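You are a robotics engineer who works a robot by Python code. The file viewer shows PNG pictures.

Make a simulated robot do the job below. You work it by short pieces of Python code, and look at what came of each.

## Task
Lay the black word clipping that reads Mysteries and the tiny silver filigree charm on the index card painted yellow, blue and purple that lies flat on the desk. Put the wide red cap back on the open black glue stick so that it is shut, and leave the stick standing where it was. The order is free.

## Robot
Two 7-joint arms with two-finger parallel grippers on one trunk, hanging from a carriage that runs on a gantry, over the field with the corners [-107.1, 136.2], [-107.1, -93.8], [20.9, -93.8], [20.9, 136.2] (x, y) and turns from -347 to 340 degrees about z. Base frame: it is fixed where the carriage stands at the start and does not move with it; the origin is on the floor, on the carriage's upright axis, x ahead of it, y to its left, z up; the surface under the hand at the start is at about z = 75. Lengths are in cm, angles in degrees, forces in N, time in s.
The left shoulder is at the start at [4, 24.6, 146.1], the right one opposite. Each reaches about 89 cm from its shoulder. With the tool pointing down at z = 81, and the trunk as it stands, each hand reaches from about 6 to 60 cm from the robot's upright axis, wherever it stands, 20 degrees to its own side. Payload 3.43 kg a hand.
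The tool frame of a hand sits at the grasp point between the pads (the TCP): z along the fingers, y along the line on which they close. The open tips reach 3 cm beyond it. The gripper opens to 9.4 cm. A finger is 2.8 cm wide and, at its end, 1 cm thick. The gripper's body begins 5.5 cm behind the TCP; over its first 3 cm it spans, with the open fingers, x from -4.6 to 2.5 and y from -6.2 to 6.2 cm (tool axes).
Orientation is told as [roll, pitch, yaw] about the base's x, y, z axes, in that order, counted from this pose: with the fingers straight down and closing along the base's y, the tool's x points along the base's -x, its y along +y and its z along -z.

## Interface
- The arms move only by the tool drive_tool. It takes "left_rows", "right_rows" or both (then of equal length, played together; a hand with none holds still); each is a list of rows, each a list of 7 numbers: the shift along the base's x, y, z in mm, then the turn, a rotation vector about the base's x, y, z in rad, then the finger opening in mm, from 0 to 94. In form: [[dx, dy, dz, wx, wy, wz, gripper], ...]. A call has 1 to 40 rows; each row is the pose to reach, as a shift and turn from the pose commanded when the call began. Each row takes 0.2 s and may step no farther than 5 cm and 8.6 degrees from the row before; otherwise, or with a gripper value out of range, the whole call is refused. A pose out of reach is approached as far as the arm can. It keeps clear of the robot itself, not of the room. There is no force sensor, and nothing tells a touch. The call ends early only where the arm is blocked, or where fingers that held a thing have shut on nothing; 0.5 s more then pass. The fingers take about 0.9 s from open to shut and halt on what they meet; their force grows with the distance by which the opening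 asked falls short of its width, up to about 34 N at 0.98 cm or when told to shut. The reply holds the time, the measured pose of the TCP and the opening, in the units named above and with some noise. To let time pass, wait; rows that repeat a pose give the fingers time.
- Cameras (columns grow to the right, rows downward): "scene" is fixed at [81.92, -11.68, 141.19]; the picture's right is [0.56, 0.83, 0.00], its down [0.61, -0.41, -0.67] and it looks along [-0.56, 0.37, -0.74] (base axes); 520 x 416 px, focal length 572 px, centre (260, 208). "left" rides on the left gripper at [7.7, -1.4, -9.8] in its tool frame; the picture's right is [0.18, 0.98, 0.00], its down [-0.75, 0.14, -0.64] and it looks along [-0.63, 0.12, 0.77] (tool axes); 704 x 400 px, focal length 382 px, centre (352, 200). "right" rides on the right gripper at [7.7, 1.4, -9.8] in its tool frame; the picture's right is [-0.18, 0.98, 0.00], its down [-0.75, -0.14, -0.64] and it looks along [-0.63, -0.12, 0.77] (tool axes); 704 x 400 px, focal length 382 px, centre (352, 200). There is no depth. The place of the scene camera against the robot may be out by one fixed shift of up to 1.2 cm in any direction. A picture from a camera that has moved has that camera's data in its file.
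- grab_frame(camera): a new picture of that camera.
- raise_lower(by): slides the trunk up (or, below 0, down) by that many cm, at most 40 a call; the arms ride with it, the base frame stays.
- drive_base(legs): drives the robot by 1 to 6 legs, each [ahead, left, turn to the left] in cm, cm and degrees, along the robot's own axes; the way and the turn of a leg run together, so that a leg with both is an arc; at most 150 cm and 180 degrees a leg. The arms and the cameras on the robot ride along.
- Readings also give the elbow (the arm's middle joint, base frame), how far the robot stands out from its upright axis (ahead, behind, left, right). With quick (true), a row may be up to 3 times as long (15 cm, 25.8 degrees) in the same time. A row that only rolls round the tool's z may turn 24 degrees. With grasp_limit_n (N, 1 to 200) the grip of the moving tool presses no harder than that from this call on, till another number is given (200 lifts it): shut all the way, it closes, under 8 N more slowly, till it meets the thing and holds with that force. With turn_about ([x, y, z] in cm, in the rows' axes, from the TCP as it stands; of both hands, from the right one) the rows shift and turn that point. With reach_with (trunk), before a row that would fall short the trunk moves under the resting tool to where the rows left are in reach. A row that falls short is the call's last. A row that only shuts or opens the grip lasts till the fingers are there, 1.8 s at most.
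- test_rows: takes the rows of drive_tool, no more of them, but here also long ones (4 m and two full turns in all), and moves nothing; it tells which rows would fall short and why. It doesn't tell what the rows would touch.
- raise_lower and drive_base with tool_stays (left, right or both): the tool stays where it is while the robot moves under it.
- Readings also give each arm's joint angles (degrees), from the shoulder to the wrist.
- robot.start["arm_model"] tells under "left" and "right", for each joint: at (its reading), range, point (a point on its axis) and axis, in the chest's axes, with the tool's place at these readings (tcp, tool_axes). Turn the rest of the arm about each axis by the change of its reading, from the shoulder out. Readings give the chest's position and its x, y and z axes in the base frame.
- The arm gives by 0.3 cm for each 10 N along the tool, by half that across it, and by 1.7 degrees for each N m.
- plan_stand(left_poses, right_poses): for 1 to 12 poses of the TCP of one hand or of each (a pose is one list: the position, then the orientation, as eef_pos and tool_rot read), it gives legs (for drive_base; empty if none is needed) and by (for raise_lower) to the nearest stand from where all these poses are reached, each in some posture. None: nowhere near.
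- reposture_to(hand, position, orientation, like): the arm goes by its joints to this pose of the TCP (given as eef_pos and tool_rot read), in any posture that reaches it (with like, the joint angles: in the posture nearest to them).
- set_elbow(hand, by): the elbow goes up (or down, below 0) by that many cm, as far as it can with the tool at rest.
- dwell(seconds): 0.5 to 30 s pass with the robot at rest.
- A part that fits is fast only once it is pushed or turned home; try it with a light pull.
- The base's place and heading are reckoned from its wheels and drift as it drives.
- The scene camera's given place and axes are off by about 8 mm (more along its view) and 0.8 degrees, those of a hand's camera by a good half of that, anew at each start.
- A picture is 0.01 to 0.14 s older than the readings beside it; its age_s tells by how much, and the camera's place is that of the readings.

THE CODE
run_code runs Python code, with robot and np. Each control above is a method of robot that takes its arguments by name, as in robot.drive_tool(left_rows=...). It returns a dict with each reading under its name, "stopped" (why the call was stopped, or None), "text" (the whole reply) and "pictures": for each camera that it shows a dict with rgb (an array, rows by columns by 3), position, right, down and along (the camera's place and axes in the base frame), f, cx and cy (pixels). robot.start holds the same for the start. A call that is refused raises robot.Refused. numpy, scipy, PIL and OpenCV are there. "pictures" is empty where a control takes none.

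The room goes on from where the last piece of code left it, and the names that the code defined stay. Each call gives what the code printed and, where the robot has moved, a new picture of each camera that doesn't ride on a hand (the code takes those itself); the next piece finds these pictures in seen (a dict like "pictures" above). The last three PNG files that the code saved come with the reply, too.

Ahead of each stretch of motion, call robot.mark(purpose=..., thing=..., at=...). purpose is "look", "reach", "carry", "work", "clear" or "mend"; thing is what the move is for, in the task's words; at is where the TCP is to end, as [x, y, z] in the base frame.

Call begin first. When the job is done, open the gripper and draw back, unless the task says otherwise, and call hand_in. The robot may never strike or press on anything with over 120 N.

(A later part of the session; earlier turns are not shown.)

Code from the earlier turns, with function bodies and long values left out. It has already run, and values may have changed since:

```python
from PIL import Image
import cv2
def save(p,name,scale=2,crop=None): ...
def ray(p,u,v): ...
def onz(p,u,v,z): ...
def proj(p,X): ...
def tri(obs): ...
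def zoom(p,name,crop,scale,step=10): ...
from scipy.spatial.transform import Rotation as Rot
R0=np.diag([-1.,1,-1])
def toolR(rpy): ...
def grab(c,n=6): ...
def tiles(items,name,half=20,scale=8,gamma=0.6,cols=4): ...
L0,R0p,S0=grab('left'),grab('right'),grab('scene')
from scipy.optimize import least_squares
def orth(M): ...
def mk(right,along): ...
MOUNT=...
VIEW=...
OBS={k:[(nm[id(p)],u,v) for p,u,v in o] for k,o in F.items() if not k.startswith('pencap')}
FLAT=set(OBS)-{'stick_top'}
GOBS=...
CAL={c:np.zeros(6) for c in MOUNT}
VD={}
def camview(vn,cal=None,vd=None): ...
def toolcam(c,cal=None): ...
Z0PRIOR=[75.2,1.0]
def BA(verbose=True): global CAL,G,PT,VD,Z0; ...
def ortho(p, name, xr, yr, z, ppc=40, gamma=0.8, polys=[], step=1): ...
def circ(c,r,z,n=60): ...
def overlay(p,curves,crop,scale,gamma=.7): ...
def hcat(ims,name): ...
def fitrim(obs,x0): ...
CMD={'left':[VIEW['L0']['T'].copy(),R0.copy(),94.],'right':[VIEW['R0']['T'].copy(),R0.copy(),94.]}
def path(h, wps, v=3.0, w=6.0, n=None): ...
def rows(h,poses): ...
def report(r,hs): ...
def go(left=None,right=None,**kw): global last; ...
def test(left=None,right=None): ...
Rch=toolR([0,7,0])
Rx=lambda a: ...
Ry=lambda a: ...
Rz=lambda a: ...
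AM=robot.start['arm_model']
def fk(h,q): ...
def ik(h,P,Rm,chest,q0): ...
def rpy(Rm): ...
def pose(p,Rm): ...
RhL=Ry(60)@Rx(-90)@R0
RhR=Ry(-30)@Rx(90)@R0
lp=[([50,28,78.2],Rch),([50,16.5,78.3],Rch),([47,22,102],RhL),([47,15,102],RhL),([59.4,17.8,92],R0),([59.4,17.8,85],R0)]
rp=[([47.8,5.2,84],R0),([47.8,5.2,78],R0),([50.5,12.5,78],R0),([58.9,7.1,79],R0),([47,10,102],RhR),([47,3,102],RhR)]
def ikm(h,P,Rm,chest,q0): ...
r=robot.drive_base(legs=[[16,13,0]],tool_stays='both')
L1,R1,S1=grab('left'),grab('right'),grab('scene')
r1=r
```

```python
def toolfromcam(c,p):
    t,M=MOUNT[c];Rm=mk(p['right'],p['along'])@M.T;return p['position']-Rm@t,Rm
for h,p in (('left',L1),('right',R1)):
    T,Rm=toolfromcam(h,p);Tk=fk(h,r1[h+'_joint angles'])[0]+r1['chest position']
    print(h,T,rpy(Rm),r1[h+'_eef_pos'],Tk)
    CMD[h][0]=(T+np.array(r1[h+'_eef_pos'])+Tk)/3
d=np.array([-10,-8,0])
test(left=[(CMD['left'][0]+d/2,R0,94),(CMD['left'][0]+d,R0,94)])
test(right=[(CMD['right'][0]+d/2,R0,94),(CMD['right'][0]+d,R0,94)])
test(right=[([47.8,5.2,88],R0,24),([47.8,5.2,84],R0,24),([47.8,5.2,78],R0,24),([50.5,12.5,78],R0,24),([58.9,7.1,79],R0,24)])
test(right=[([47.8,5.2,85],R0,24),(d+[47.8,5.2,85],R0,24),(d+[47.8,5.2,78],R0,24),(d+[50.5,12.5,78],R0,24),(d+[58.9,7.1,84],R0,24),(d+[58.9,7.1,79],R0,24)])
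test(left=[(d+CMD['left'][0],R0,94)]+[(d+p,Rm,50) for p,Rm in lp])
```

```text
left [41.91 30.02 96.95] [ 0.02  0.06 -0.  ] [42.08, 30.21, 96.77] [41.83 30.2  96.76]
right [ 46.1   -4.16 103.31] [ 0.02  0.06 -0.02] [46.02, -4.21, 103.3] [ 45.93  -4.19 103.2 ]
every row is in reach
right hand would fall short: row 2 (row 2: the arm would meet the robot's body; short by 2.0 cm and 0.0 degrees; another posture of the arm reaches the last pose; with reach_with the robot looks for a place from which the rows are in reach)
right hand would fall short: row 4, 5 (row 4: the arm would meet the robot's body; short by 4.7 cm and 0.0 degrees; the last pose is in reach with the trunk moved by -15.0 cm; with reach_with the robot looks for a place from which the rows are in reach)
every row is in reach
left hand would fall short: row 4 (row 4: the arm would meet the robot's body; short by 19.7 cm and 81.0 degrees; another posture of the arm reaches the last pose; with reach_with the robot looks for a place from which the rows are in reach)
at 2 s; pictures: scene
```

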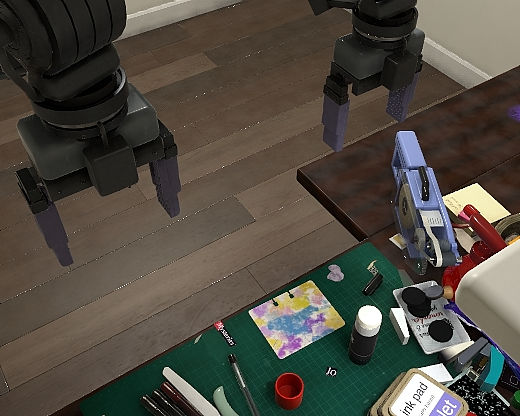

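```python
for (x,z) in ((48,100),(50,94),(44,96)):
  for pl,pr in ((0,-90),(0,90),(-45,45),(45,-45),(-90,0),(90,0)):
    A=Ry(pl)@Rx(-90)@R0;B=Ry(pr)@Rx(90)@R0
    print(x,z,pl,pr,end=' ')
    test(left=[(d+[50,28,80],R0,50),(d+[x,28,90],R0,50),(d+[x,24,z],A,50),(d+[x,15,z],A,50)],right=[(d+[58.9,7.1,79],R0,50),(d+[56,5,88],R0,50),(d+[x,4,z],B,33),(d+[x,11,z],B,33)])
```

```text
48 100 0 -90 left hand would fall short: row 3, 4 (row 3: the arm would meet the robot's body; short by 8.6 cm and 72.0 degrees; another posture of the arm reaches the last pose; with reach_with the robot looks for a place from which the rows are in reach)
48 100 0 90 left hand would fall short: row 3, 4 (row 3: the arm would meet the robot's body; short by 8.6 cm and 72.0 degrees; another posture of the arm reaches the last pose; with reach_with the robot looks for a place from which the rows are in reach)
48 100 -45 45 every row is in reach
48 100 45 -45 left hand would fall short: row 3, 4 (row 3: the arm would meet the robot's body; short by 8.3 cm and 77.0 degrees; another posture of the arm reaches the last pose; with reach_with the robot looks for a place from which the rows are in reach)
48 100 -90 0 every row is in reach
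48 100 90 0 left hand would fall short: row 3, 4 (row 3: the arm would meet the robot's body; short by 8.8 cm and 98.0 degrees; another posture of the arm reaches the last pose; with reach_with the robot looks for a place from which the rows are in reach)
50 94 0 -90 left hand would fall short: row 3, 4 (row 3: the arm would meet the robot's body; short by 5.0 cm and 79.0 degrees; another posture of the arm reaches the last pose; with reach_with the robot looks for a place from which the rows are in reach)
50 94 0 90 left hand would fall short: row 3, 4 (row 3: the arm would meet the robot's body; short by 5.0 cm and 79.0 degrees; another posture of the arm reaches the last pose; with reach_with the robot looks for a place from which the rows are in reach)
50 94 -45 45 every row is in reach
50 94 45 -45 left hand would fall short: row 3, 4 (row 3: the arm would meet the robot's body; short by 4.1 cm and 71.0 degrees; another posture of the arm reaches the last pose; with reach_with the robot looks for a place from which the rows are in reach)
50 94 -90 0 every row is in reach
50 94 90 0 left hand would fall short: row 3, 4 (row 3: the arm would meet the robot's body; short by 4.7 cm and 99.0 degrees; another posture of the arm reaches the last pose; with reach_with the robot looks for a place from which the rows are in reach)
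44 96 0 -90 left hand would fall short: row 3, 4 (row 3: the arm would meet the robot's body; short by 6.4 cm and 79.0 degrees; another posture of the arm reaches the last pose; with reach_with the robot looks for a place from which the rows are in reach)
44 96 0 90 left hand would fall short: row 3, 4 (row 3: the arm would meet the robot's body; short by 6.4 cm and 79.0 degrees; another posture of the arm reaches the last pose; with reach_with the robot looks for a place from which the rows are in reach)
44 96 -45 45 every row is in reach
44 96 45 -45 left hand would fall short: row 3, 4 (row 3: the arm would meet the robot's body; short by 5.1 cm and 71.0 degrees; another posture of the arm reaches the last pose; with reach_with the robot looks for a place from which the rows are in reach)
44 96 -90 0 every row is in reach
44 96 90 0 left hand would fall short: row 3, 4 (row 3: the arm would meet the robot's body; short by 5.9 cm and 99.0 degrees; another posture of the arm reaches the last pose; with reach_with the robot looks for a place from which the rows are in reach)
at 2 s; pictures: scene
```

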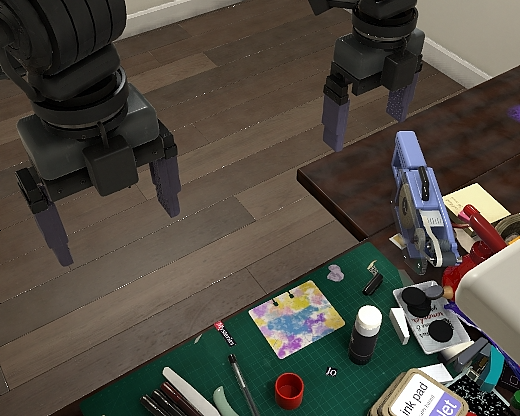

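```python
robot.mark(purpose='reach',thing='black word clipping that reads Mysteries',at=[47.8,5.2,78.0])
r=go(right=path('right',[([47.8,5.4,84.5],R0,22)]))
R2=grab('right');r2=r
if not r['stopped']:
    r=robot.drive_base(legs=[[10,8,0]],tool_stays='both');print(r['text']);r3=r
    L3,R3,S3=grab('left'),grab('right'),grab('scene')
    save(R2,'a.png',1.5);save(R3,'b.png',2)
```

```text
right cmd [47.8  5.4 84.5] read [47.67, 5.37, 84.36] diff [-0.13 -0.03 -0.14] rot [0.2, -0.1, -0.1] roterr [ 0.2 -0.1 -0.1] gap 2.38 joints [9.4, -8.2, -32.7, 66.1, 8.4, -78.3, 25.4]
t 4.8 stopped None chest [6.19, 5.01, 146.05]
clock: 8.0
left_eef_pos: [41.76, 29.87, 96.81]
left_tool_rot: [0.1, 0.0, 0.2]
left_finger_gap: 9.4
left_joint angles: [-26.3, 10.8, -19.3, 124.9, 6.3, -96.7, 15.7]
left_elbow: [7.7, 42.48, 114.66]
right_eef_pos: [47.43, 5.23, 84.29]
right_tool_rot: [0.2, -0.1, 0.0]
right_finger_gap: 2.38
right_joint angles: [-9.3, 4.1, -31.9, 90.9, 8.9, -80.7, 23.4]
right_elbow: [17.14, -12.77, 112.39]
trunk travel left (down, up): [-69.4, 8.7]
robot x, y, heading: [16.17, 12.8, 0.2]
stands out: [36.4, 15.6, 36.6, 32.3]
chest position: [16.07, 12.68, 146.01]
chest axes: [[1.0, 0.0016, -0.0001], [-0.0016, 1.0, -0.0002], [0.0001, 0.0002, 1.0]]
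at 8 s; pictures: scene, a.png, b.png
```

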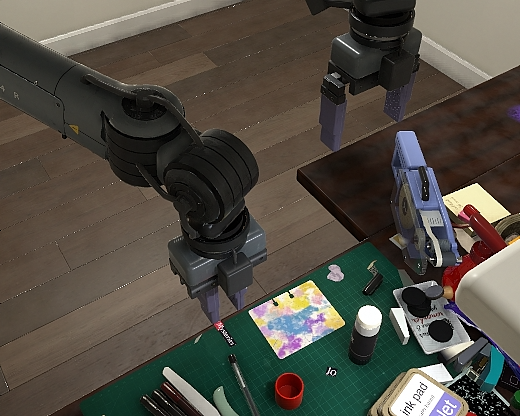

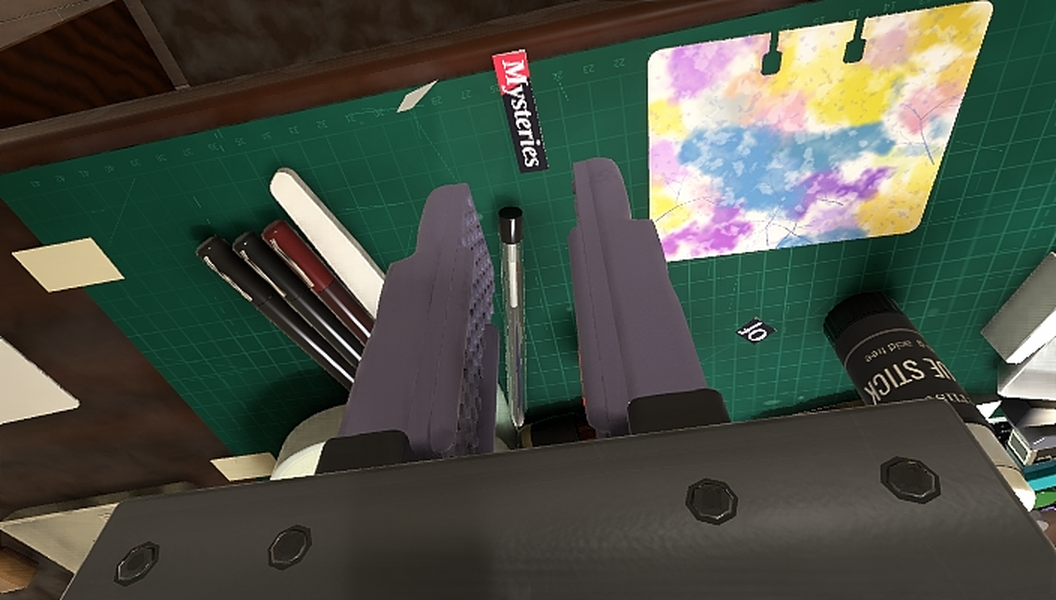

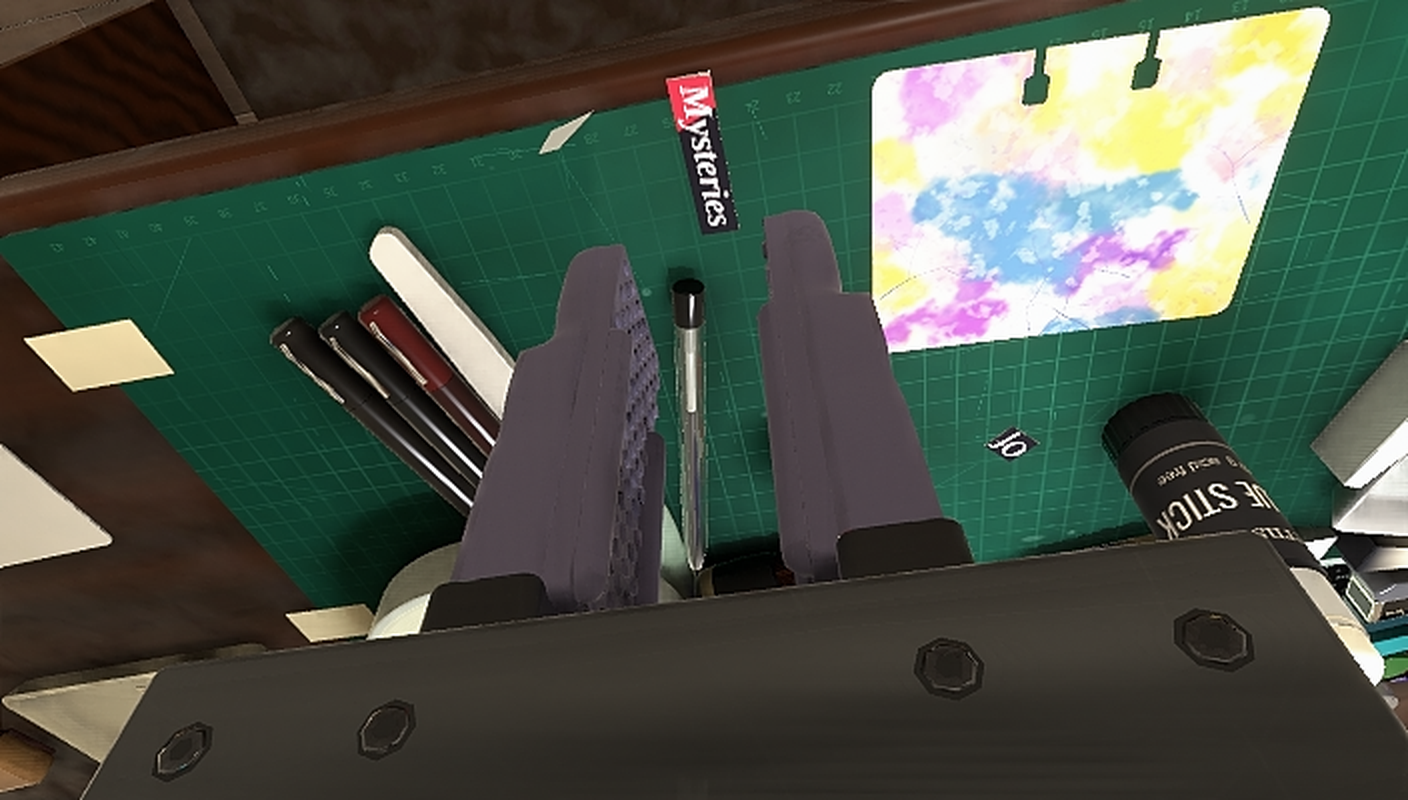

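```python
from scipy.sparse import lil_matrix
def addview(vn,h,p,r,epoch=2):
    T,Rm=toolfromcam(h,p)
    Tm=0.7*np.array(r[h+'_eef_pos'])+0.3*T
    Rr=orth(0.5*Rm+0.5*toolR(r[h+'_tool_rot']))
    print(vn,'cam-derived',T,rpy(Rm),'read',r[h+'_eef_pos'],r[h+'_tool_rot'])
    VIEW[vn]=dict(cam=h,T=Tm,R=Rr,p=p,epoch=epoch)
VIEW['L0']['epoch']=0;VIEW['R0']['epoch']=0
addview('L1','left',L1,r1,1);addview('R1','right',R1,r1,1);addview('R2','right',R2,r2,1);addview('L3','left',L3,r3);addview('R3','right',R3,r3)
FEAT=[(47.4,13.2),(47.5,15.75),(46.6,9.8),(47.1,19.3),(54.1,9.4),(54.6,18.9),(50,10.8),(52.5,15.3),(51,17.3),(53.3,12),(59.2,13.4),(48.9,5.2),(46.2,5.2),(46.1,1.9),(47.8,23),(50.2,28),(49.5,13.5)]
def patch(vn,c,half,ppc=20):
    im,raw=ortho(camview(vn),None,(c[0]-half,c[0]+half-1e-6),(c[1]-half,c[1]+half-1e-6),Z0,ppc,1.0)
    return cv2.GaussianBlur(raw.astype(np.float32),(0,0),1.0)
def automatch(vns,thr=0.85):
    for i,c in enumerate(FEAT):
        ref='L3' if c[1]>21 else 'R2'; k='_f%d'%i
        if k not in OBS:
            OBS[k]=[(ref,*proj(camview(ref),[*c,Z0]))];FLAT.add(k)
        c=onz(camview(ref),*OBS[k][0][1:],Z0)[:2]
        t=patch(ref,c,1.0);out=[]
        for vn in vns:
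            if vn==ref: continue
            OBS[k]=[o for o in OBS[k] if o[0]!=vn]
            s=cv2.matchTemplate(patch(vn,c,1.6),t,cv2.TM_CCOEFF_NORMED);a,b=np.unravel_index(np.argmax(s),s.shape)
            if s[a,b]<thr or min(a,b)==0 or max(a,b)==s.shape[0]-1: continue
            da=.5*(s[a-1,b]-s[a+1,b])/(s[a-1,b]-2*s[a,b]+s[a+1,b]);db=.5*(s[a,b-1]-s[a,b+1])/(s[a,b-1]-2*s[a,b]+s[a,b+1])
            dd=(np.array([a+da,b+db])-12)/20
            OBS[k].append((vn,*proj(camview(vn),[*(c+dd),Z0])));out.append((vn,np.round(dd,2).tolist()))
        print(k,c,out)
def BA(verbose=True):
    global CAL,VD,PT,Z0,G
    cams=list(MOUNT); vs=[v for v in VIEW if VIEW[v]['cam']!='scene']; ks=list(OBS)
    X0=[tri([(camview(vn),u,v) for vn,u,v in OBS[k]])[0] if k not in FLAT else onz(camview(OBS[k][0][0]),OBS[k][0][1],OBS[k][0][2],75.1) for k in ks]
    x0=np.concatenate([np.concatenate([CAL[c] for c in cams]),np.zeros(6*len(vs)),G[:7],np.zeros(6),np.ravel(X0)])
    def un(x):
        cal={c:x[6*i:6*i+6] for i,c in enumerate(cams)};o=18
        raw={v:x[o+6*i:o+6*i+6] for i,v in enumerate(vs)};o+=6*len(vs)
        g=x[o:o+13];vd={}
        for v in vs:
            e=VIEW[v]['epoch'];dr=(g[7:10]+g[10:13]) if e==0 else g[10:13] if e==1 else np.zeros(3)
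            T=VIEW[v]['T'];a=np.radians(dr[2])
            vd[v]=raw[v]+[dr[0]-a*(T[1]-8),dr[1]+a*(T[0]-10),0,0,0,dr[2]]
        return cal,vd,g,x[o+13:].reshape(-1,3),raw
    def res(x,show=False):
        cal,vd,g,X,raw=un(x);r=[]
        for c in cams: r+=list(cal[c]/([.6]*3+[.6]*3 if c=='scene' else [.4]*3+[.35]*3))
        for v in vs: r+=list(raw[v]/([.05]*3+[.08]*3))
        r+=[(g[0]-1.4)/.1,(g[1]-3)/.05,(g[2]-2.5)/.3,(g[6]-Z0PRIOR[0])/Z0PRIOR[1]]+list(g[7:13]/.2)
        tc={c:toolcam(c,cal) for c in ['left','right']}
        for c,k,sx,sy,gap,u,v in GOBS:
            Xg=[sx*g[0],sy*gap/2,g[1]] if k=='tip' else [g[2],sy*g[4 if k=='s1' else 5],g[3]]
            e=proj(tc[c],Xg)-[u,v]; r+=list(e/(1.0 if k=='tip' else .5))
            if show and k=='tip': print(c,k,sx,sy,gap,e)
        cv={vn:camview(vn,cal,vd) for vn in VIEW}
        for k,Xk in zip(ks,X):
            es=[]
            for vn,u,v in OBS[k]:
                e=proj(cv[vn],Xk)-[u,v]; r+=list(e/(.5 if k[0]=='_' else .8)); es.append((vn,np.round(e,1).tolist()))
            if k in FLAT: r.append((Xk[2]-g[6])/.04)
            if show: print(k,Xk,max(np.abs(e[1]).max() for e in es))
        return np.array(r)
    s=least_squares(res,x0,loss='soft_l1',f_scale=2,x_scale='jac',max_nfev=25)
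    CAL,VD,G,X,raw=un(s.x);PT=dict(zip(ks,X));Z0=G[6]
    if verbose: res(s.x,True)
    sd=np.sqrt(np.diag(np.linalg.inv(s.jac.T@s.jac)))
    print(CAL,raw,G,'cost',s.cost); print('sd',un(sd)[0],un(sd)[2])
GOBS+=[('right','tip',1,-1,2.38,312,122),('right','tip',1,1,2.38,382.3,107.7)]
automatch(list(VIEW))
import time;t=time.time();BA();print(time.time()-t)
ortho(camview('R3'),'a.png',(44,56),(0,21),Z0,60)
tiles([(R3,312,122),(R3,382.3,107.7),(R3,344,40),(R3,360,110)],'b.png')
```

```text
L1 cam-derived [41.91 30.02 96.95] [ 0.02  0.06 -0.  ] read [42.08, 30.21, 96.77] [0.1, 0.0, 0.1]
R1 cam-derived [ 46.1   -4.16 103.31] [ 0.02  0.06 -0.02] read [46.02, -4.21, 103.3] [0.1, -0.1, 0.0]
R2 cam-derived [47.7   5.31 84.3 ] [ 0.04 -0.1  -0.14] read [47.67, 5.37, 84.36] [0.2, -0.1, -0.1]
L3 cam-derived [41.75 29.67 96.86] [-0.   -0.11  0.02] read [41.76, 29.87, 96.81] [0.1, 0.0, 0.2]
R3 cam-derived [47.5   5.29 84.41] [ 0.12 -0.13  0.02] read [47.43, 5.23, 84.29] [0.2, -0.1, 0.0]
_f0 [47.4 13.2] [('L0', [-0.02, 0.04]), ('S0', [-0.03, 0.06]), ('L1', [0.07, 0.02]), ('L3', [-0.02, -0.08]), ('R3', [-0.08, 0.08])]
_f1 [47.5  15.75] [('L0', [-0.02, 0.04]), ('S0', [-0.02, 0.07]), ('L1', [0.07, 0.02]), ('L3', [-0.02, -0.08]), ('R3', [-0.08, 0.08])]
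_f2 [46.6  9.8] [('L0', [-0.05, 0.01]), ('S0', [-0.06, 0.05]), ('L1', [0.05, -0.01]), ('L3', [-0.04, -0.09]), ('R3', [-0.08, 0.09])]
_f3 [47.1 19.3] [('L0', [-0.02, 0.06]), ('S0', [0.01, 0.06]), ('L1', [0.06, 0.02]), ('L3', [-0.03, -0.08]), ('R3', [-0.11, 0.07])]
_f4 [54.1  9.4] [('L0', [0.03, -0.45]), ('R0', [-0.01, -0.37]), ('S0', [-0.03, -0.39]), ('L1', [0.12, -0.46]), ('R1', [-0.0, -0.36]), ('L3', [0.03, -0.55]), ('R3', [-0.08, -0.05])]
_f5 [54.6 18.9] [('R0', [-0.03, 0.07]), ('S0', [0.02, 0.04]), ('R1', [-0.02, 0.09]), ('R3', [-0.09, 0.07])]
_f6 [50.  10.8] [('L0', [-0.03, 0.02]), ('S0', [-0.06, 0.06]), ('L1', [0.07, 0.01]), ('L3', [-0.01, -0.09]), ('R3', [-0.08, 0.09])]
_f7 [52.5 15.3] [('R0', [-0.04, 0.07]), ('S0', [-0.02, 0.05]), ('R1', [-0.02, 0.09]), ('R3', [-0.09, 0.08])]
_f8 [51.  17.3] [('S0', [-0.01, 0.05]), ('R3', [-0.08, 0.06])]
_f9 [53.3 12. ] [('R0', [-0.04, 0.07]), ('S0', [-0.05, 0.06]), ('R1', [-0.02, 0.08]), ('R3', [-0.09, 0.08])]
_f10 [59.2 13.4] [('R0', [-0.02, 0.06]), ('S0', [0.01, 0.04]), ('R1', [-0.01, 0.08]), ('R3', [-0.11, 0.08])]
_f11 [48.9  5.2] [('L0', [-0.02, 0.05]), ('S0', [-0.04, 0.05]), ('L1', [0.08, 0.05]), ('L3', [-0.01, -0.05]), ('R3', [-0.08, 0.1])]
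_f12 [46.2  5.2] [('R3', [-0.07, 0.1])]
_f13 [46.1  1.9] [('R3', [-0.09, 0.14])]
_f14 [47.8 23. ] [('L0', [-0.01, 0.13]), ('S0', [0.08, 0.11]), ('L1', [0.08, 0.11])]
_f15 [50.2 28. ] [('L0', [-0.0, 0.13]), ('L1', [0.08, 0.1])]
_f16 [49.5 13.5] [('L0', [-0.01, 0.03]), ('S0', [-0.03, 0.06]), ('L1', [0.07, 0.01]), ('L3', [0.0, -0.1]), ('R3', [-0.05, 0.08])]
left tip 1 -1 9.4 [-0.29  0.09]
left tip -1 -1 9.4 [-0.2   0.13]
left tip 1 1 9.4 [-0.32  0.21]
left tip -1 1 9.4 [-0.77  0.62]
right tip 1 -1 9.4 [-0.93 -1.12]
right tip -1 -1 9.4 [0.75 0.79]
right tip 1 1 9.4 [-0.    0.38]
right tip -1 1 9.4 [-0.02 -2.99]
right tip 1 -1 2.38 [ 1.37 -0.77]
right tip 1 1 2.38 [-2.42  1.28]
card_near_right [46.31  9.49 74.95] 0.1
card_near_left [46.82 19.58 74.95] 0.3
card_far_right [54.45  9.08 74.96] 0.6
card_far_left [54.96 19.2  74.95] 0.4
slot1 [47.39 13.24 74.95] 0.2
slot2 [47.52 15.74 74.95] 0.2
clip_far_left [49.58  5.7  74.93] 0.6
clip_far_right [49.54  4.75 74.94] 0.5
of [59.24 13.38 74.95] 0.2
charm [50.52 27.95 74.96] 0.6
scrap_l [49.75 27.41 74.94] 0.2
scrap_r [49.27 29.55 74.94] 0.4
purple_notch [47.14 22.89 74.94] 0.9
stick_top [59.38 17.75 83.93] 0.6
dot [51.    2.8  74.95] 0.1
dot2 [56.27  5.48 74.94] 0.3
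_f0 [47.38 13.24 74.95] 0.1
_f1 [47.48 15.79 74.95] 0.1
_f2 [46.57  9.82 74.96] 0.2
_f3 [47.08 19.35 74.95] 0.4
_f4 [54.08  9.07 74.99] 5.8
_f5 [54.61 18.94 74.95] 0.2
_f6 [49.99 10.83 74.95] 0.2
_f7 [52.49 15.34 74.96] 0.2
_f8 [51.   17.33 74.95] 0.2
_f9 [53.29 12.03 74.96] 0.3
_f10 [59.22 13.43 74.95] 0.2
_f11 [48.92  5.22 74.91] 0.4
_f12 [46.17  5.21 74.95] 0.0
_f13 [46.06  1.92 74.95] 0.3
_f14 [47.8  23.13 74.94] 0.3
_f15 [50.18 28.14 74.95] 0.1
_f16 [49.5  13.53 74.95] 0.5
{'left': array([-0.87,  0.48,  0.46,  0.07,  0.07, -0.12]), 'right': array([-0.19, -0.02,  0.63, -0.06, -0.28,  0.73]), 'scene': array([-0.15, -0.41, -0.75,  0.22, -0.14, -0.11])} {'L0': array([-0.  , -0.02, -0.01,  0.  ,  0.02,  0.  ]), 'R0': array([ 0.01,  0.01, -0.  ,  0.  , -0.01, -0.01]), 'L1': array([-0.01, -0.01, -0.  , -0.  ,  0.02, -0.01]), 'R1': array([ 0.01, -0.  , -0.01, -0.02, -0.01, -0.02]), 'R2': array([-0.01,  0.01,  0.  ,  0.  , -0.01,  0.  ]), 'L3': array([ 0.01,  0.07, -0.  ,  0.05,  0.  ,  0.02]), 'R3': array([-0.  , -0.07,  0.04, -0.02, -0.  ,  0.01])} [ 1.36  2.98  2.39 -6.29  2.12  3.86 74.95  0.06 -0.03  0.03 -0.06  0.01
  0.  ] cost 69.76940293241098
sd {'left': array([0.04, 0.02, 0.06, 0.14, 0.09, 0.06]), 'right': array([0.04, 0.03, 0.06, 0.15, 0.11, 0.07]), 'scene': array([0.4 , 0.35, 0.34, 0.29, 0.29, 0.21])} [0.02 0.05 0.07 0.07 0.03 0.05 0.1  0.06 0.09 0.11 0.05 0.08 0.09]
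3.483473539352417
at 8 s; pictures: a.png, b.png
```

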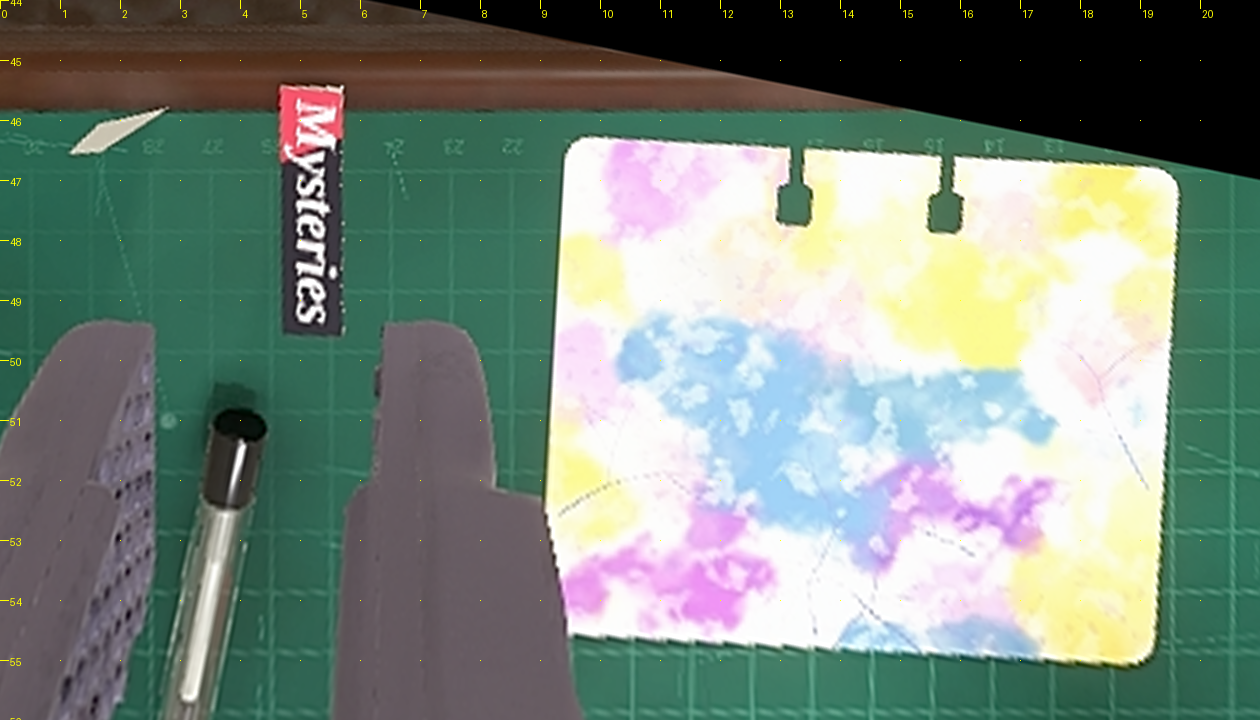

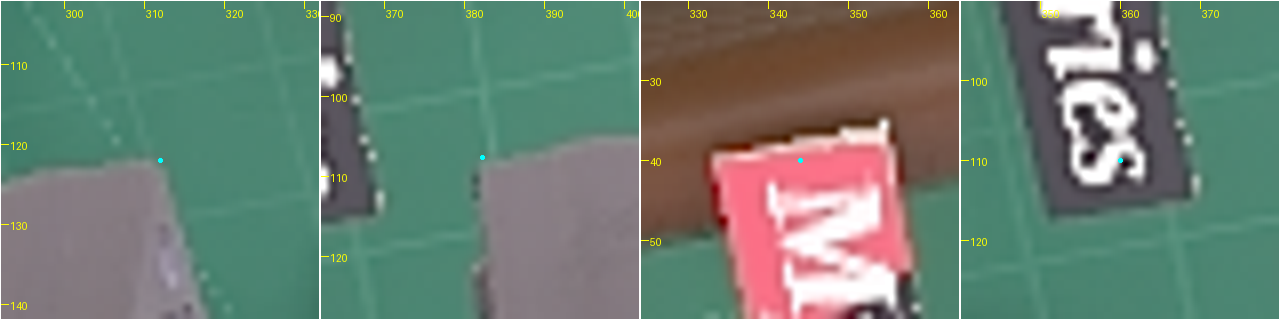

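```python
del OBS['_f4']; FEAT[4]=(53.6,10.6)
CMD['right'][0]=VIEW['R3']['T']+VD['R3'][:3]; CMD['left'][0]=VIEW['L3']['T']+VD['L3'][:3]
robot.mark(purpose='reach',thing='black word clipping that reads Mysteries',at=[47.65,5.2,77.9])
Rc1=Rz(0.6)@R0
r=go(right=path('right',[([47.65,5.2,78.3],Rc1,22)],v=2.0));r4=r
R4=grab('right');addview('R4','right',R4,r4)
automatch(['R4'])
save(R4,'a.png',2)
```

```text
right cmd [47.65  5.2  78.3 ] read [47.57, 5.37, 78.32] diff [-0.08  0.17  0.02] rot [0.0, 0.0, 0.5] roterr [ 0.   0.  -0.1] gap 2.38 joints [-6.6, 1.0, -30.2, 77.0, 7.2, -70.8, 22.9]
t 9.3 stopped None chest [16.09, 12.7, 146.01]
R4 cam-derived [47.73  5.4  78.27] [-0.05 -0.    0.44] read [47.57, 5.37, 78.32] [0.0, 0.0, 0.5]
_f0 [47.38 13.24] [('R4', [0.09, 0.07])]
_f1 [47.49 15.79] [('R4', [0.09, 0.08])]
_f2 [46.58  9.83] [('R4', [0.09, 0.05])]
_f3 [47.09 19.35] []
_f4 [53.6 10.6] [('R4', [0.13, 0.11])]
_f5 [54.61 18.94] [('R4', [0.16, 0.09])]
_f6 [49.99 10.83] [('R4', [0.13, 0.05])]
_f7 [52.5  15.34] [('R4', [0.14, 0.07])]
_f8 [51.   17.34] [('R4', [0.13, 0.08])]
_f9 [53.3  12.02] [('R4', [0.15, 0.05])]
_f10 [59.22 13.42] []
_f11 [48.88  5.21] [('R4', [0.11, 0.01])]
_f12 [46.17  5.21] [('R4', [0.09, 0.01])]
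_f13 [46.07  1.9 ] [('R4', [0.1, -0.03])]
_f14 [47.79 23.12] []
_f15 [50.19 28.13] []
_f16 [49.49 13.53] [('R4', [0.15, 0.06])]
at 9 s; pictures: scene, a.png
```

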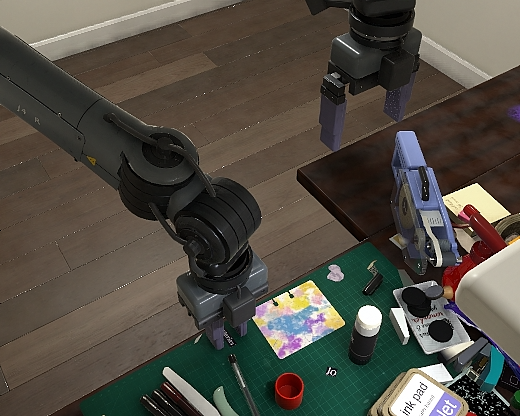

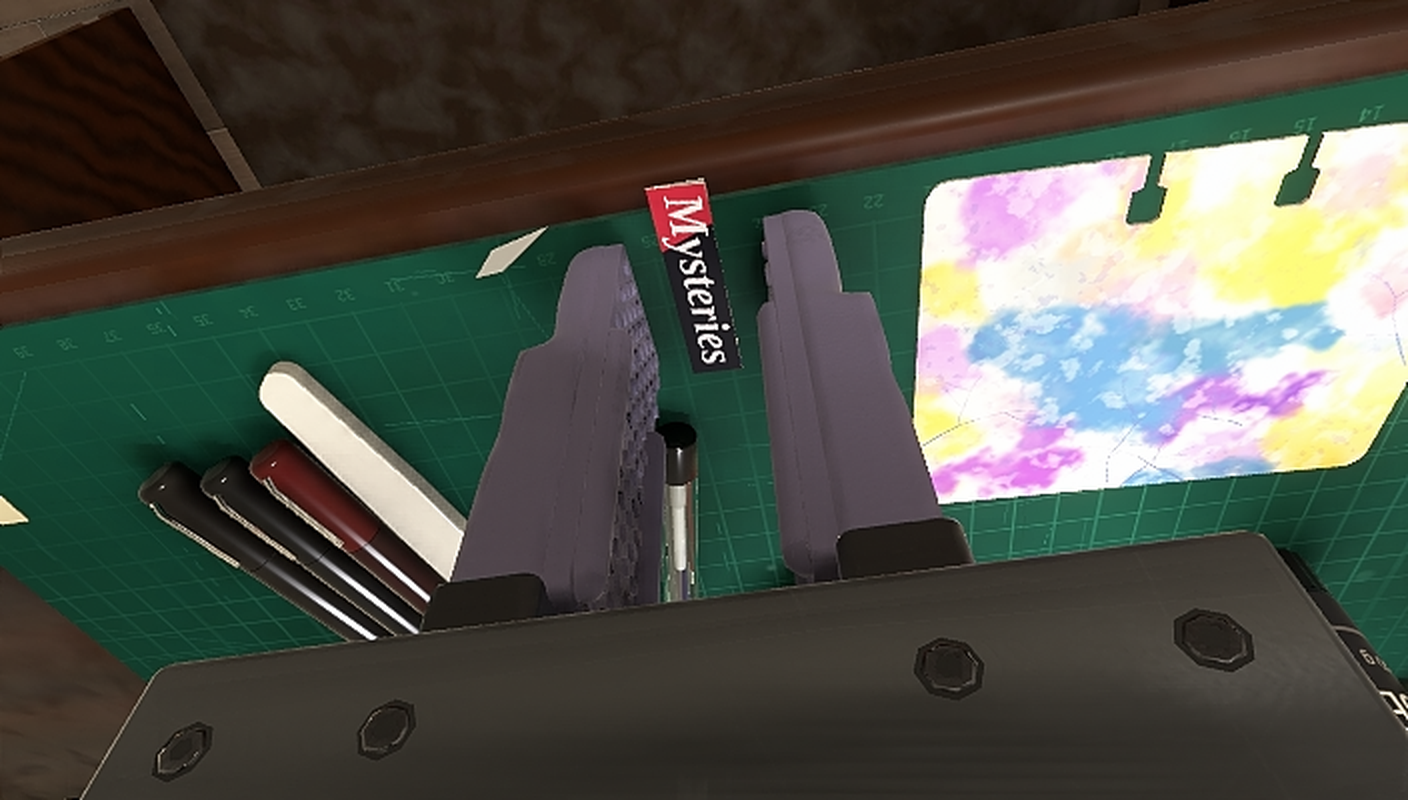

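```python
BA(False)
def vT(vn): return VIEW[vn]['T']+VD.get(vn,np.zeros(6))[:3]
def vR(vn): return Rot.from_rotvec(np.radians(VD.get(vn,np.zeros(6))[3:])).as_matrix()@VIEW[vn]['R']
print(vT('R3'),vT('R4'),rpy(vR('R4')),Z0,'tip above mat',vT('R4')[2]-G[1]-Z0)
def foot(T,Rm,gap,th=1.0):
    return [np.array([T+Rm@np.array([sx*1.4,sy*(gap/2+t),3]) for sx,t in ((1,0),(-1,0),(-1,th),(1,th))]) for sy in (-1,1)]
ortho(camview('R4'),'a.png',(44,53),(0,12),Z0,90,polys=foot(vT('R4'),vR('R4'),2.45))
```

```text
{'left': array([-0.83,  0.51,  0.47, -0.07, -0.08, -0.11]), 'right': array([-0.16, -0.04,  0.64, -0.13, -0.17,  0.72]), 'scene': array([-0.23, -0.37, -0.77,  0.24, -0.15, -0.05])} {'L0': array([-0.  , -0.02, -0.01, -0.  ,  0.01,  0.  ]), 'R0': array([ 0.01,  0.01,  0.  ,  0.01, -0.01, -0.  ]), 'L1': array([-0.02, -0.02,  0.  , -0.02,  0.02, -0.02]), 'R1': array([ 0.  , -0.01, -0.01, -0.02, -0.  , -0.01]), 'R2': array([ 0.01,  0.04,  0.01,  0.02, -0.01, -0.01]), 'L3': array([ 0.  ,  0.05,  0.  ,  0.03, -0.  ,  0.01]), 'R3': array([ 0.02, -0.05,  0.05, -0.01, -0.01, -0.  ]), 'R4': array([-0.01,  0.01, -0.04,  0.01,  0.  ,  0.01])} [ 1.36  2.98  2.46 -6.32  2.1   3.83 75.09  0.05 -0.05  0.03 -0.06 -0.01
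  0.01] cost 32.280324493120006
sd {'left': array([0.04, 0.02, 0.06, 0.13, 0.09, 0.06]), 'right': array([0.04, 0.03, 0.06, 0.15, 0.11, 0.07]), 'scene': array([0.41, 0.34, 0.34, 0.29, 0.29, 0.21])} [0.02 0.05 0.07 0.07 0.03 0.05 0.09 0.06 0.09 0.11 0.05 0.07 0.09]
[47.47  5.2  84.38] [47.6   5.39 78.27] [-0.01  0.    0.48] 75.09294935574238 tip above mat 0.19316428990410373
at 9 s; pictures: a.png
```

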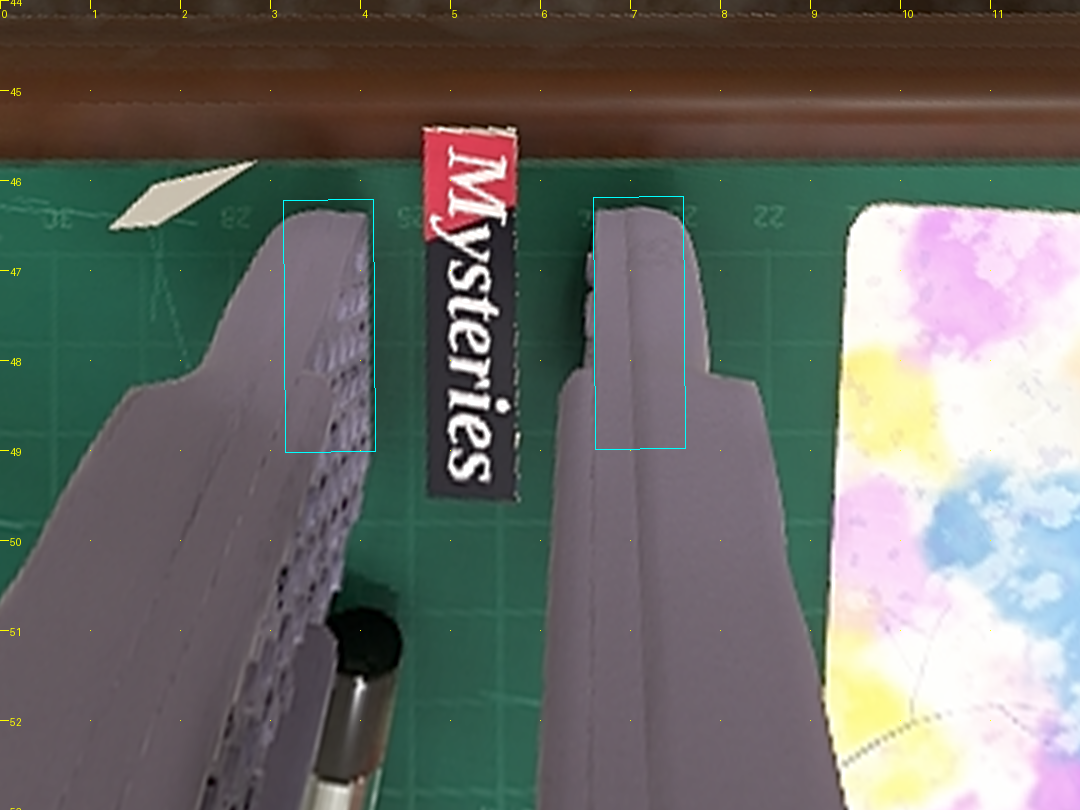

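```python
def locate(vn,quiet=True):
    import io,contextlib
    with contextlib.redirect_stdout(io.StringIO()): automatch([vn])
    ob=[(PT[k],u,v) for k in OBS if k in PT for n,u,v in OBS[k] if n==vn]
    def f(x):
        c=camview(vn,None,{vn:x});return np.concatenate([np.ravel([(proj(c,X)-[u,v])/.3 for X,u,v in ob]),x/([.15]*3+[.15]*3)])
    s=least_squares(f,np.zeros(6),loss='soft_l1');VD[vn]=s.x
    print(vn,'n',len(ob),'T',np.round(vT(vn),3).tolist(),'rpy',rpy(vR(vn)),'res',np.abs(s.fun[:-6]).max()*.3 if ob else None)
locate('R4')
r=go(right=path('right',[([47.65,5.07,77.95],Rc1,22)],n=2));r5=r
R5=grab('right');addview('R5','right',R5,r5);locate('R5')
ortho(camview('R5'),'a.png',(44,53),(0,12),Z0,90,polys=foot(vT('R5'),vR('R5'),2.45))
```

```text
R4 n 13 T [47.61, 5.38, 78.26] rpy [0.03 0.01 0.52] res 0.7085001497068788
right cmd [47.65  5.07 77.95] read [47.7, 5.21, 78.18] diff [0.05 0.14 0.23] rot [0.0, -0.1, 0.5] roterr [ 0.  -0.1 -0.1] gap 2.34 joints [-6.6, 1.0, -30.0, 76.9, 7.1, -70.6, 22.8]
t 10.0 stopped None chest [16.07, 12.71, 146.03]
R5 cam-derived [47.66  5.13 78.21] [-0.01  0.04  0.43] read [47.7, 5.21, 78.18] [0.0, -0.1, 0.5]
R5 n 13 T [47.629, 5.254, 78.201] rpy [ 0.05 -0.03  0.55] res 1.4289069187086625
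at 10 s; pictures: scene, a.png
```

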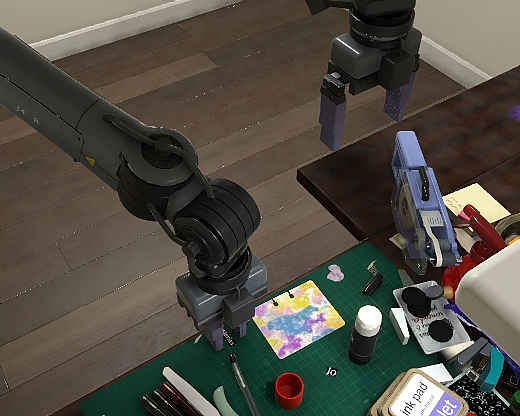

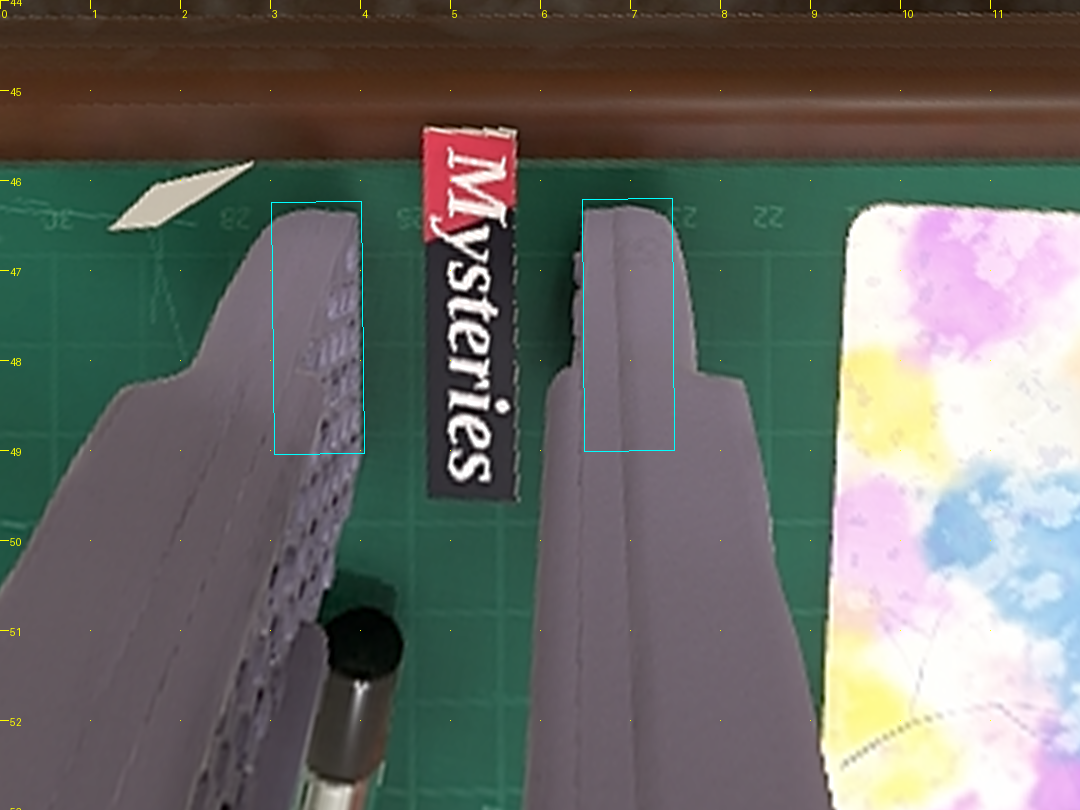

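```python
p=np.array([47.65,5.05,78.14])
r=go(right=[(p,Rc1,22),(p,Rc1,0)],grasp_limit_n=8);r6=r
R6=grab('right');addview('R6','right',R6,r6);locate('R6')
zoom(R6,'a.png',(260,60,460,240),6)
```

```text
right cmd [47.65  5.05 78.14] read [47.64, 4.99, 78.25] diff [-0.01 -0.06  0.11] rot [0.0, -0.1, 0.4] roterr [ 0.  -0.1 -0.2] gap 0.0 joints [-6.6, 1.1, -30.0, 77.0, 7.2, -70.5, 22.8]
t 11.9 stopped None chest [16.11, 12.69, 146.02]
R6 cam-derived [47.82  5.07 78.24] [-0.07 -0.11  0.41] read [47.64, 4.99, 78.25] [0.0, -0.1, 0.4]
R6 n 10 T [47.727, 5.132, 78.201] rpy [ 0.06 -0.21  0.45] res 0.4067446902831193
at 12 s; pictures: scene, a.png
```

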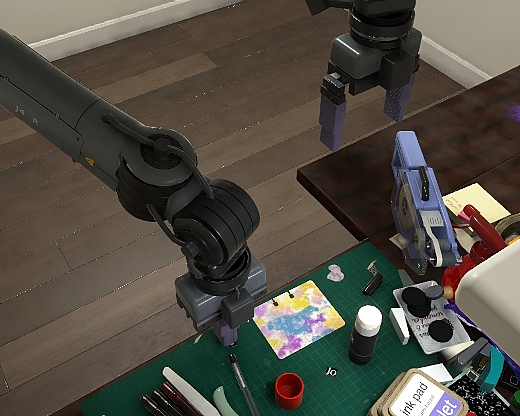

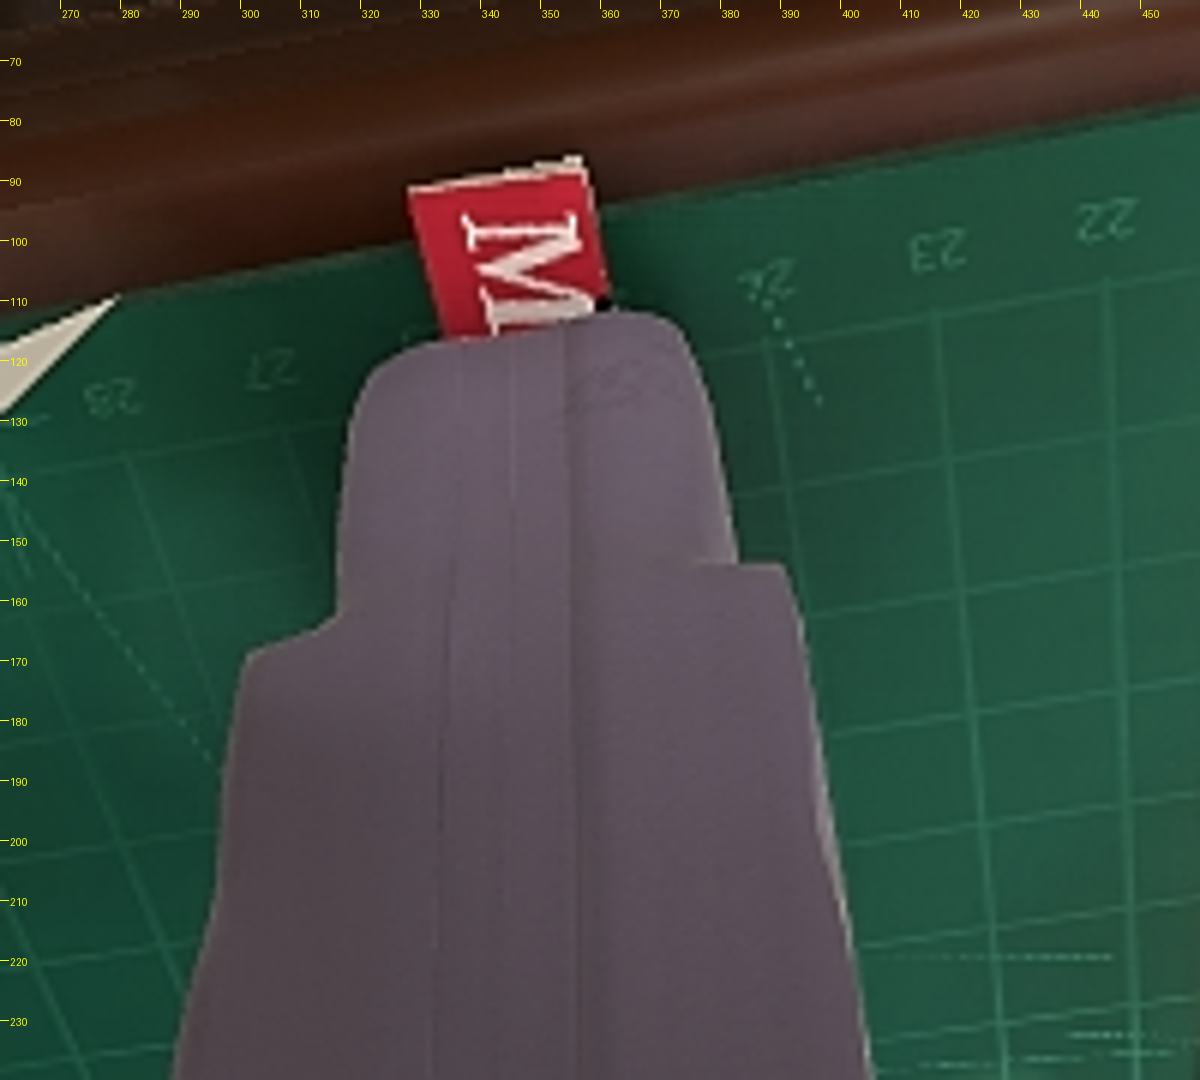

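```python
ims=[ortho(camview(v),None,(44.5,47.5),(2,8),75.1,200)[0] for v in ('R4','R5','R6')]
out=Image.new('RGB',(1200,1800))
for i,im in enumerate(ims): out.paste(im,(0,600*i))
out.resize((900,1350)).save('a.png')
hcat([overlay(R5,[],(315,80,375,130),10,1),overlay(R5,[],(550,65,610,115),10,1.5)],'b.png')
hcat([overlay(L3,[],(0,0,90,50),10,.7),overlay(S0,[],(205,312,245,352),12,.7)],'c.png')
```

```text
at 12 s; pictures: a.png, b.png, c.png
```

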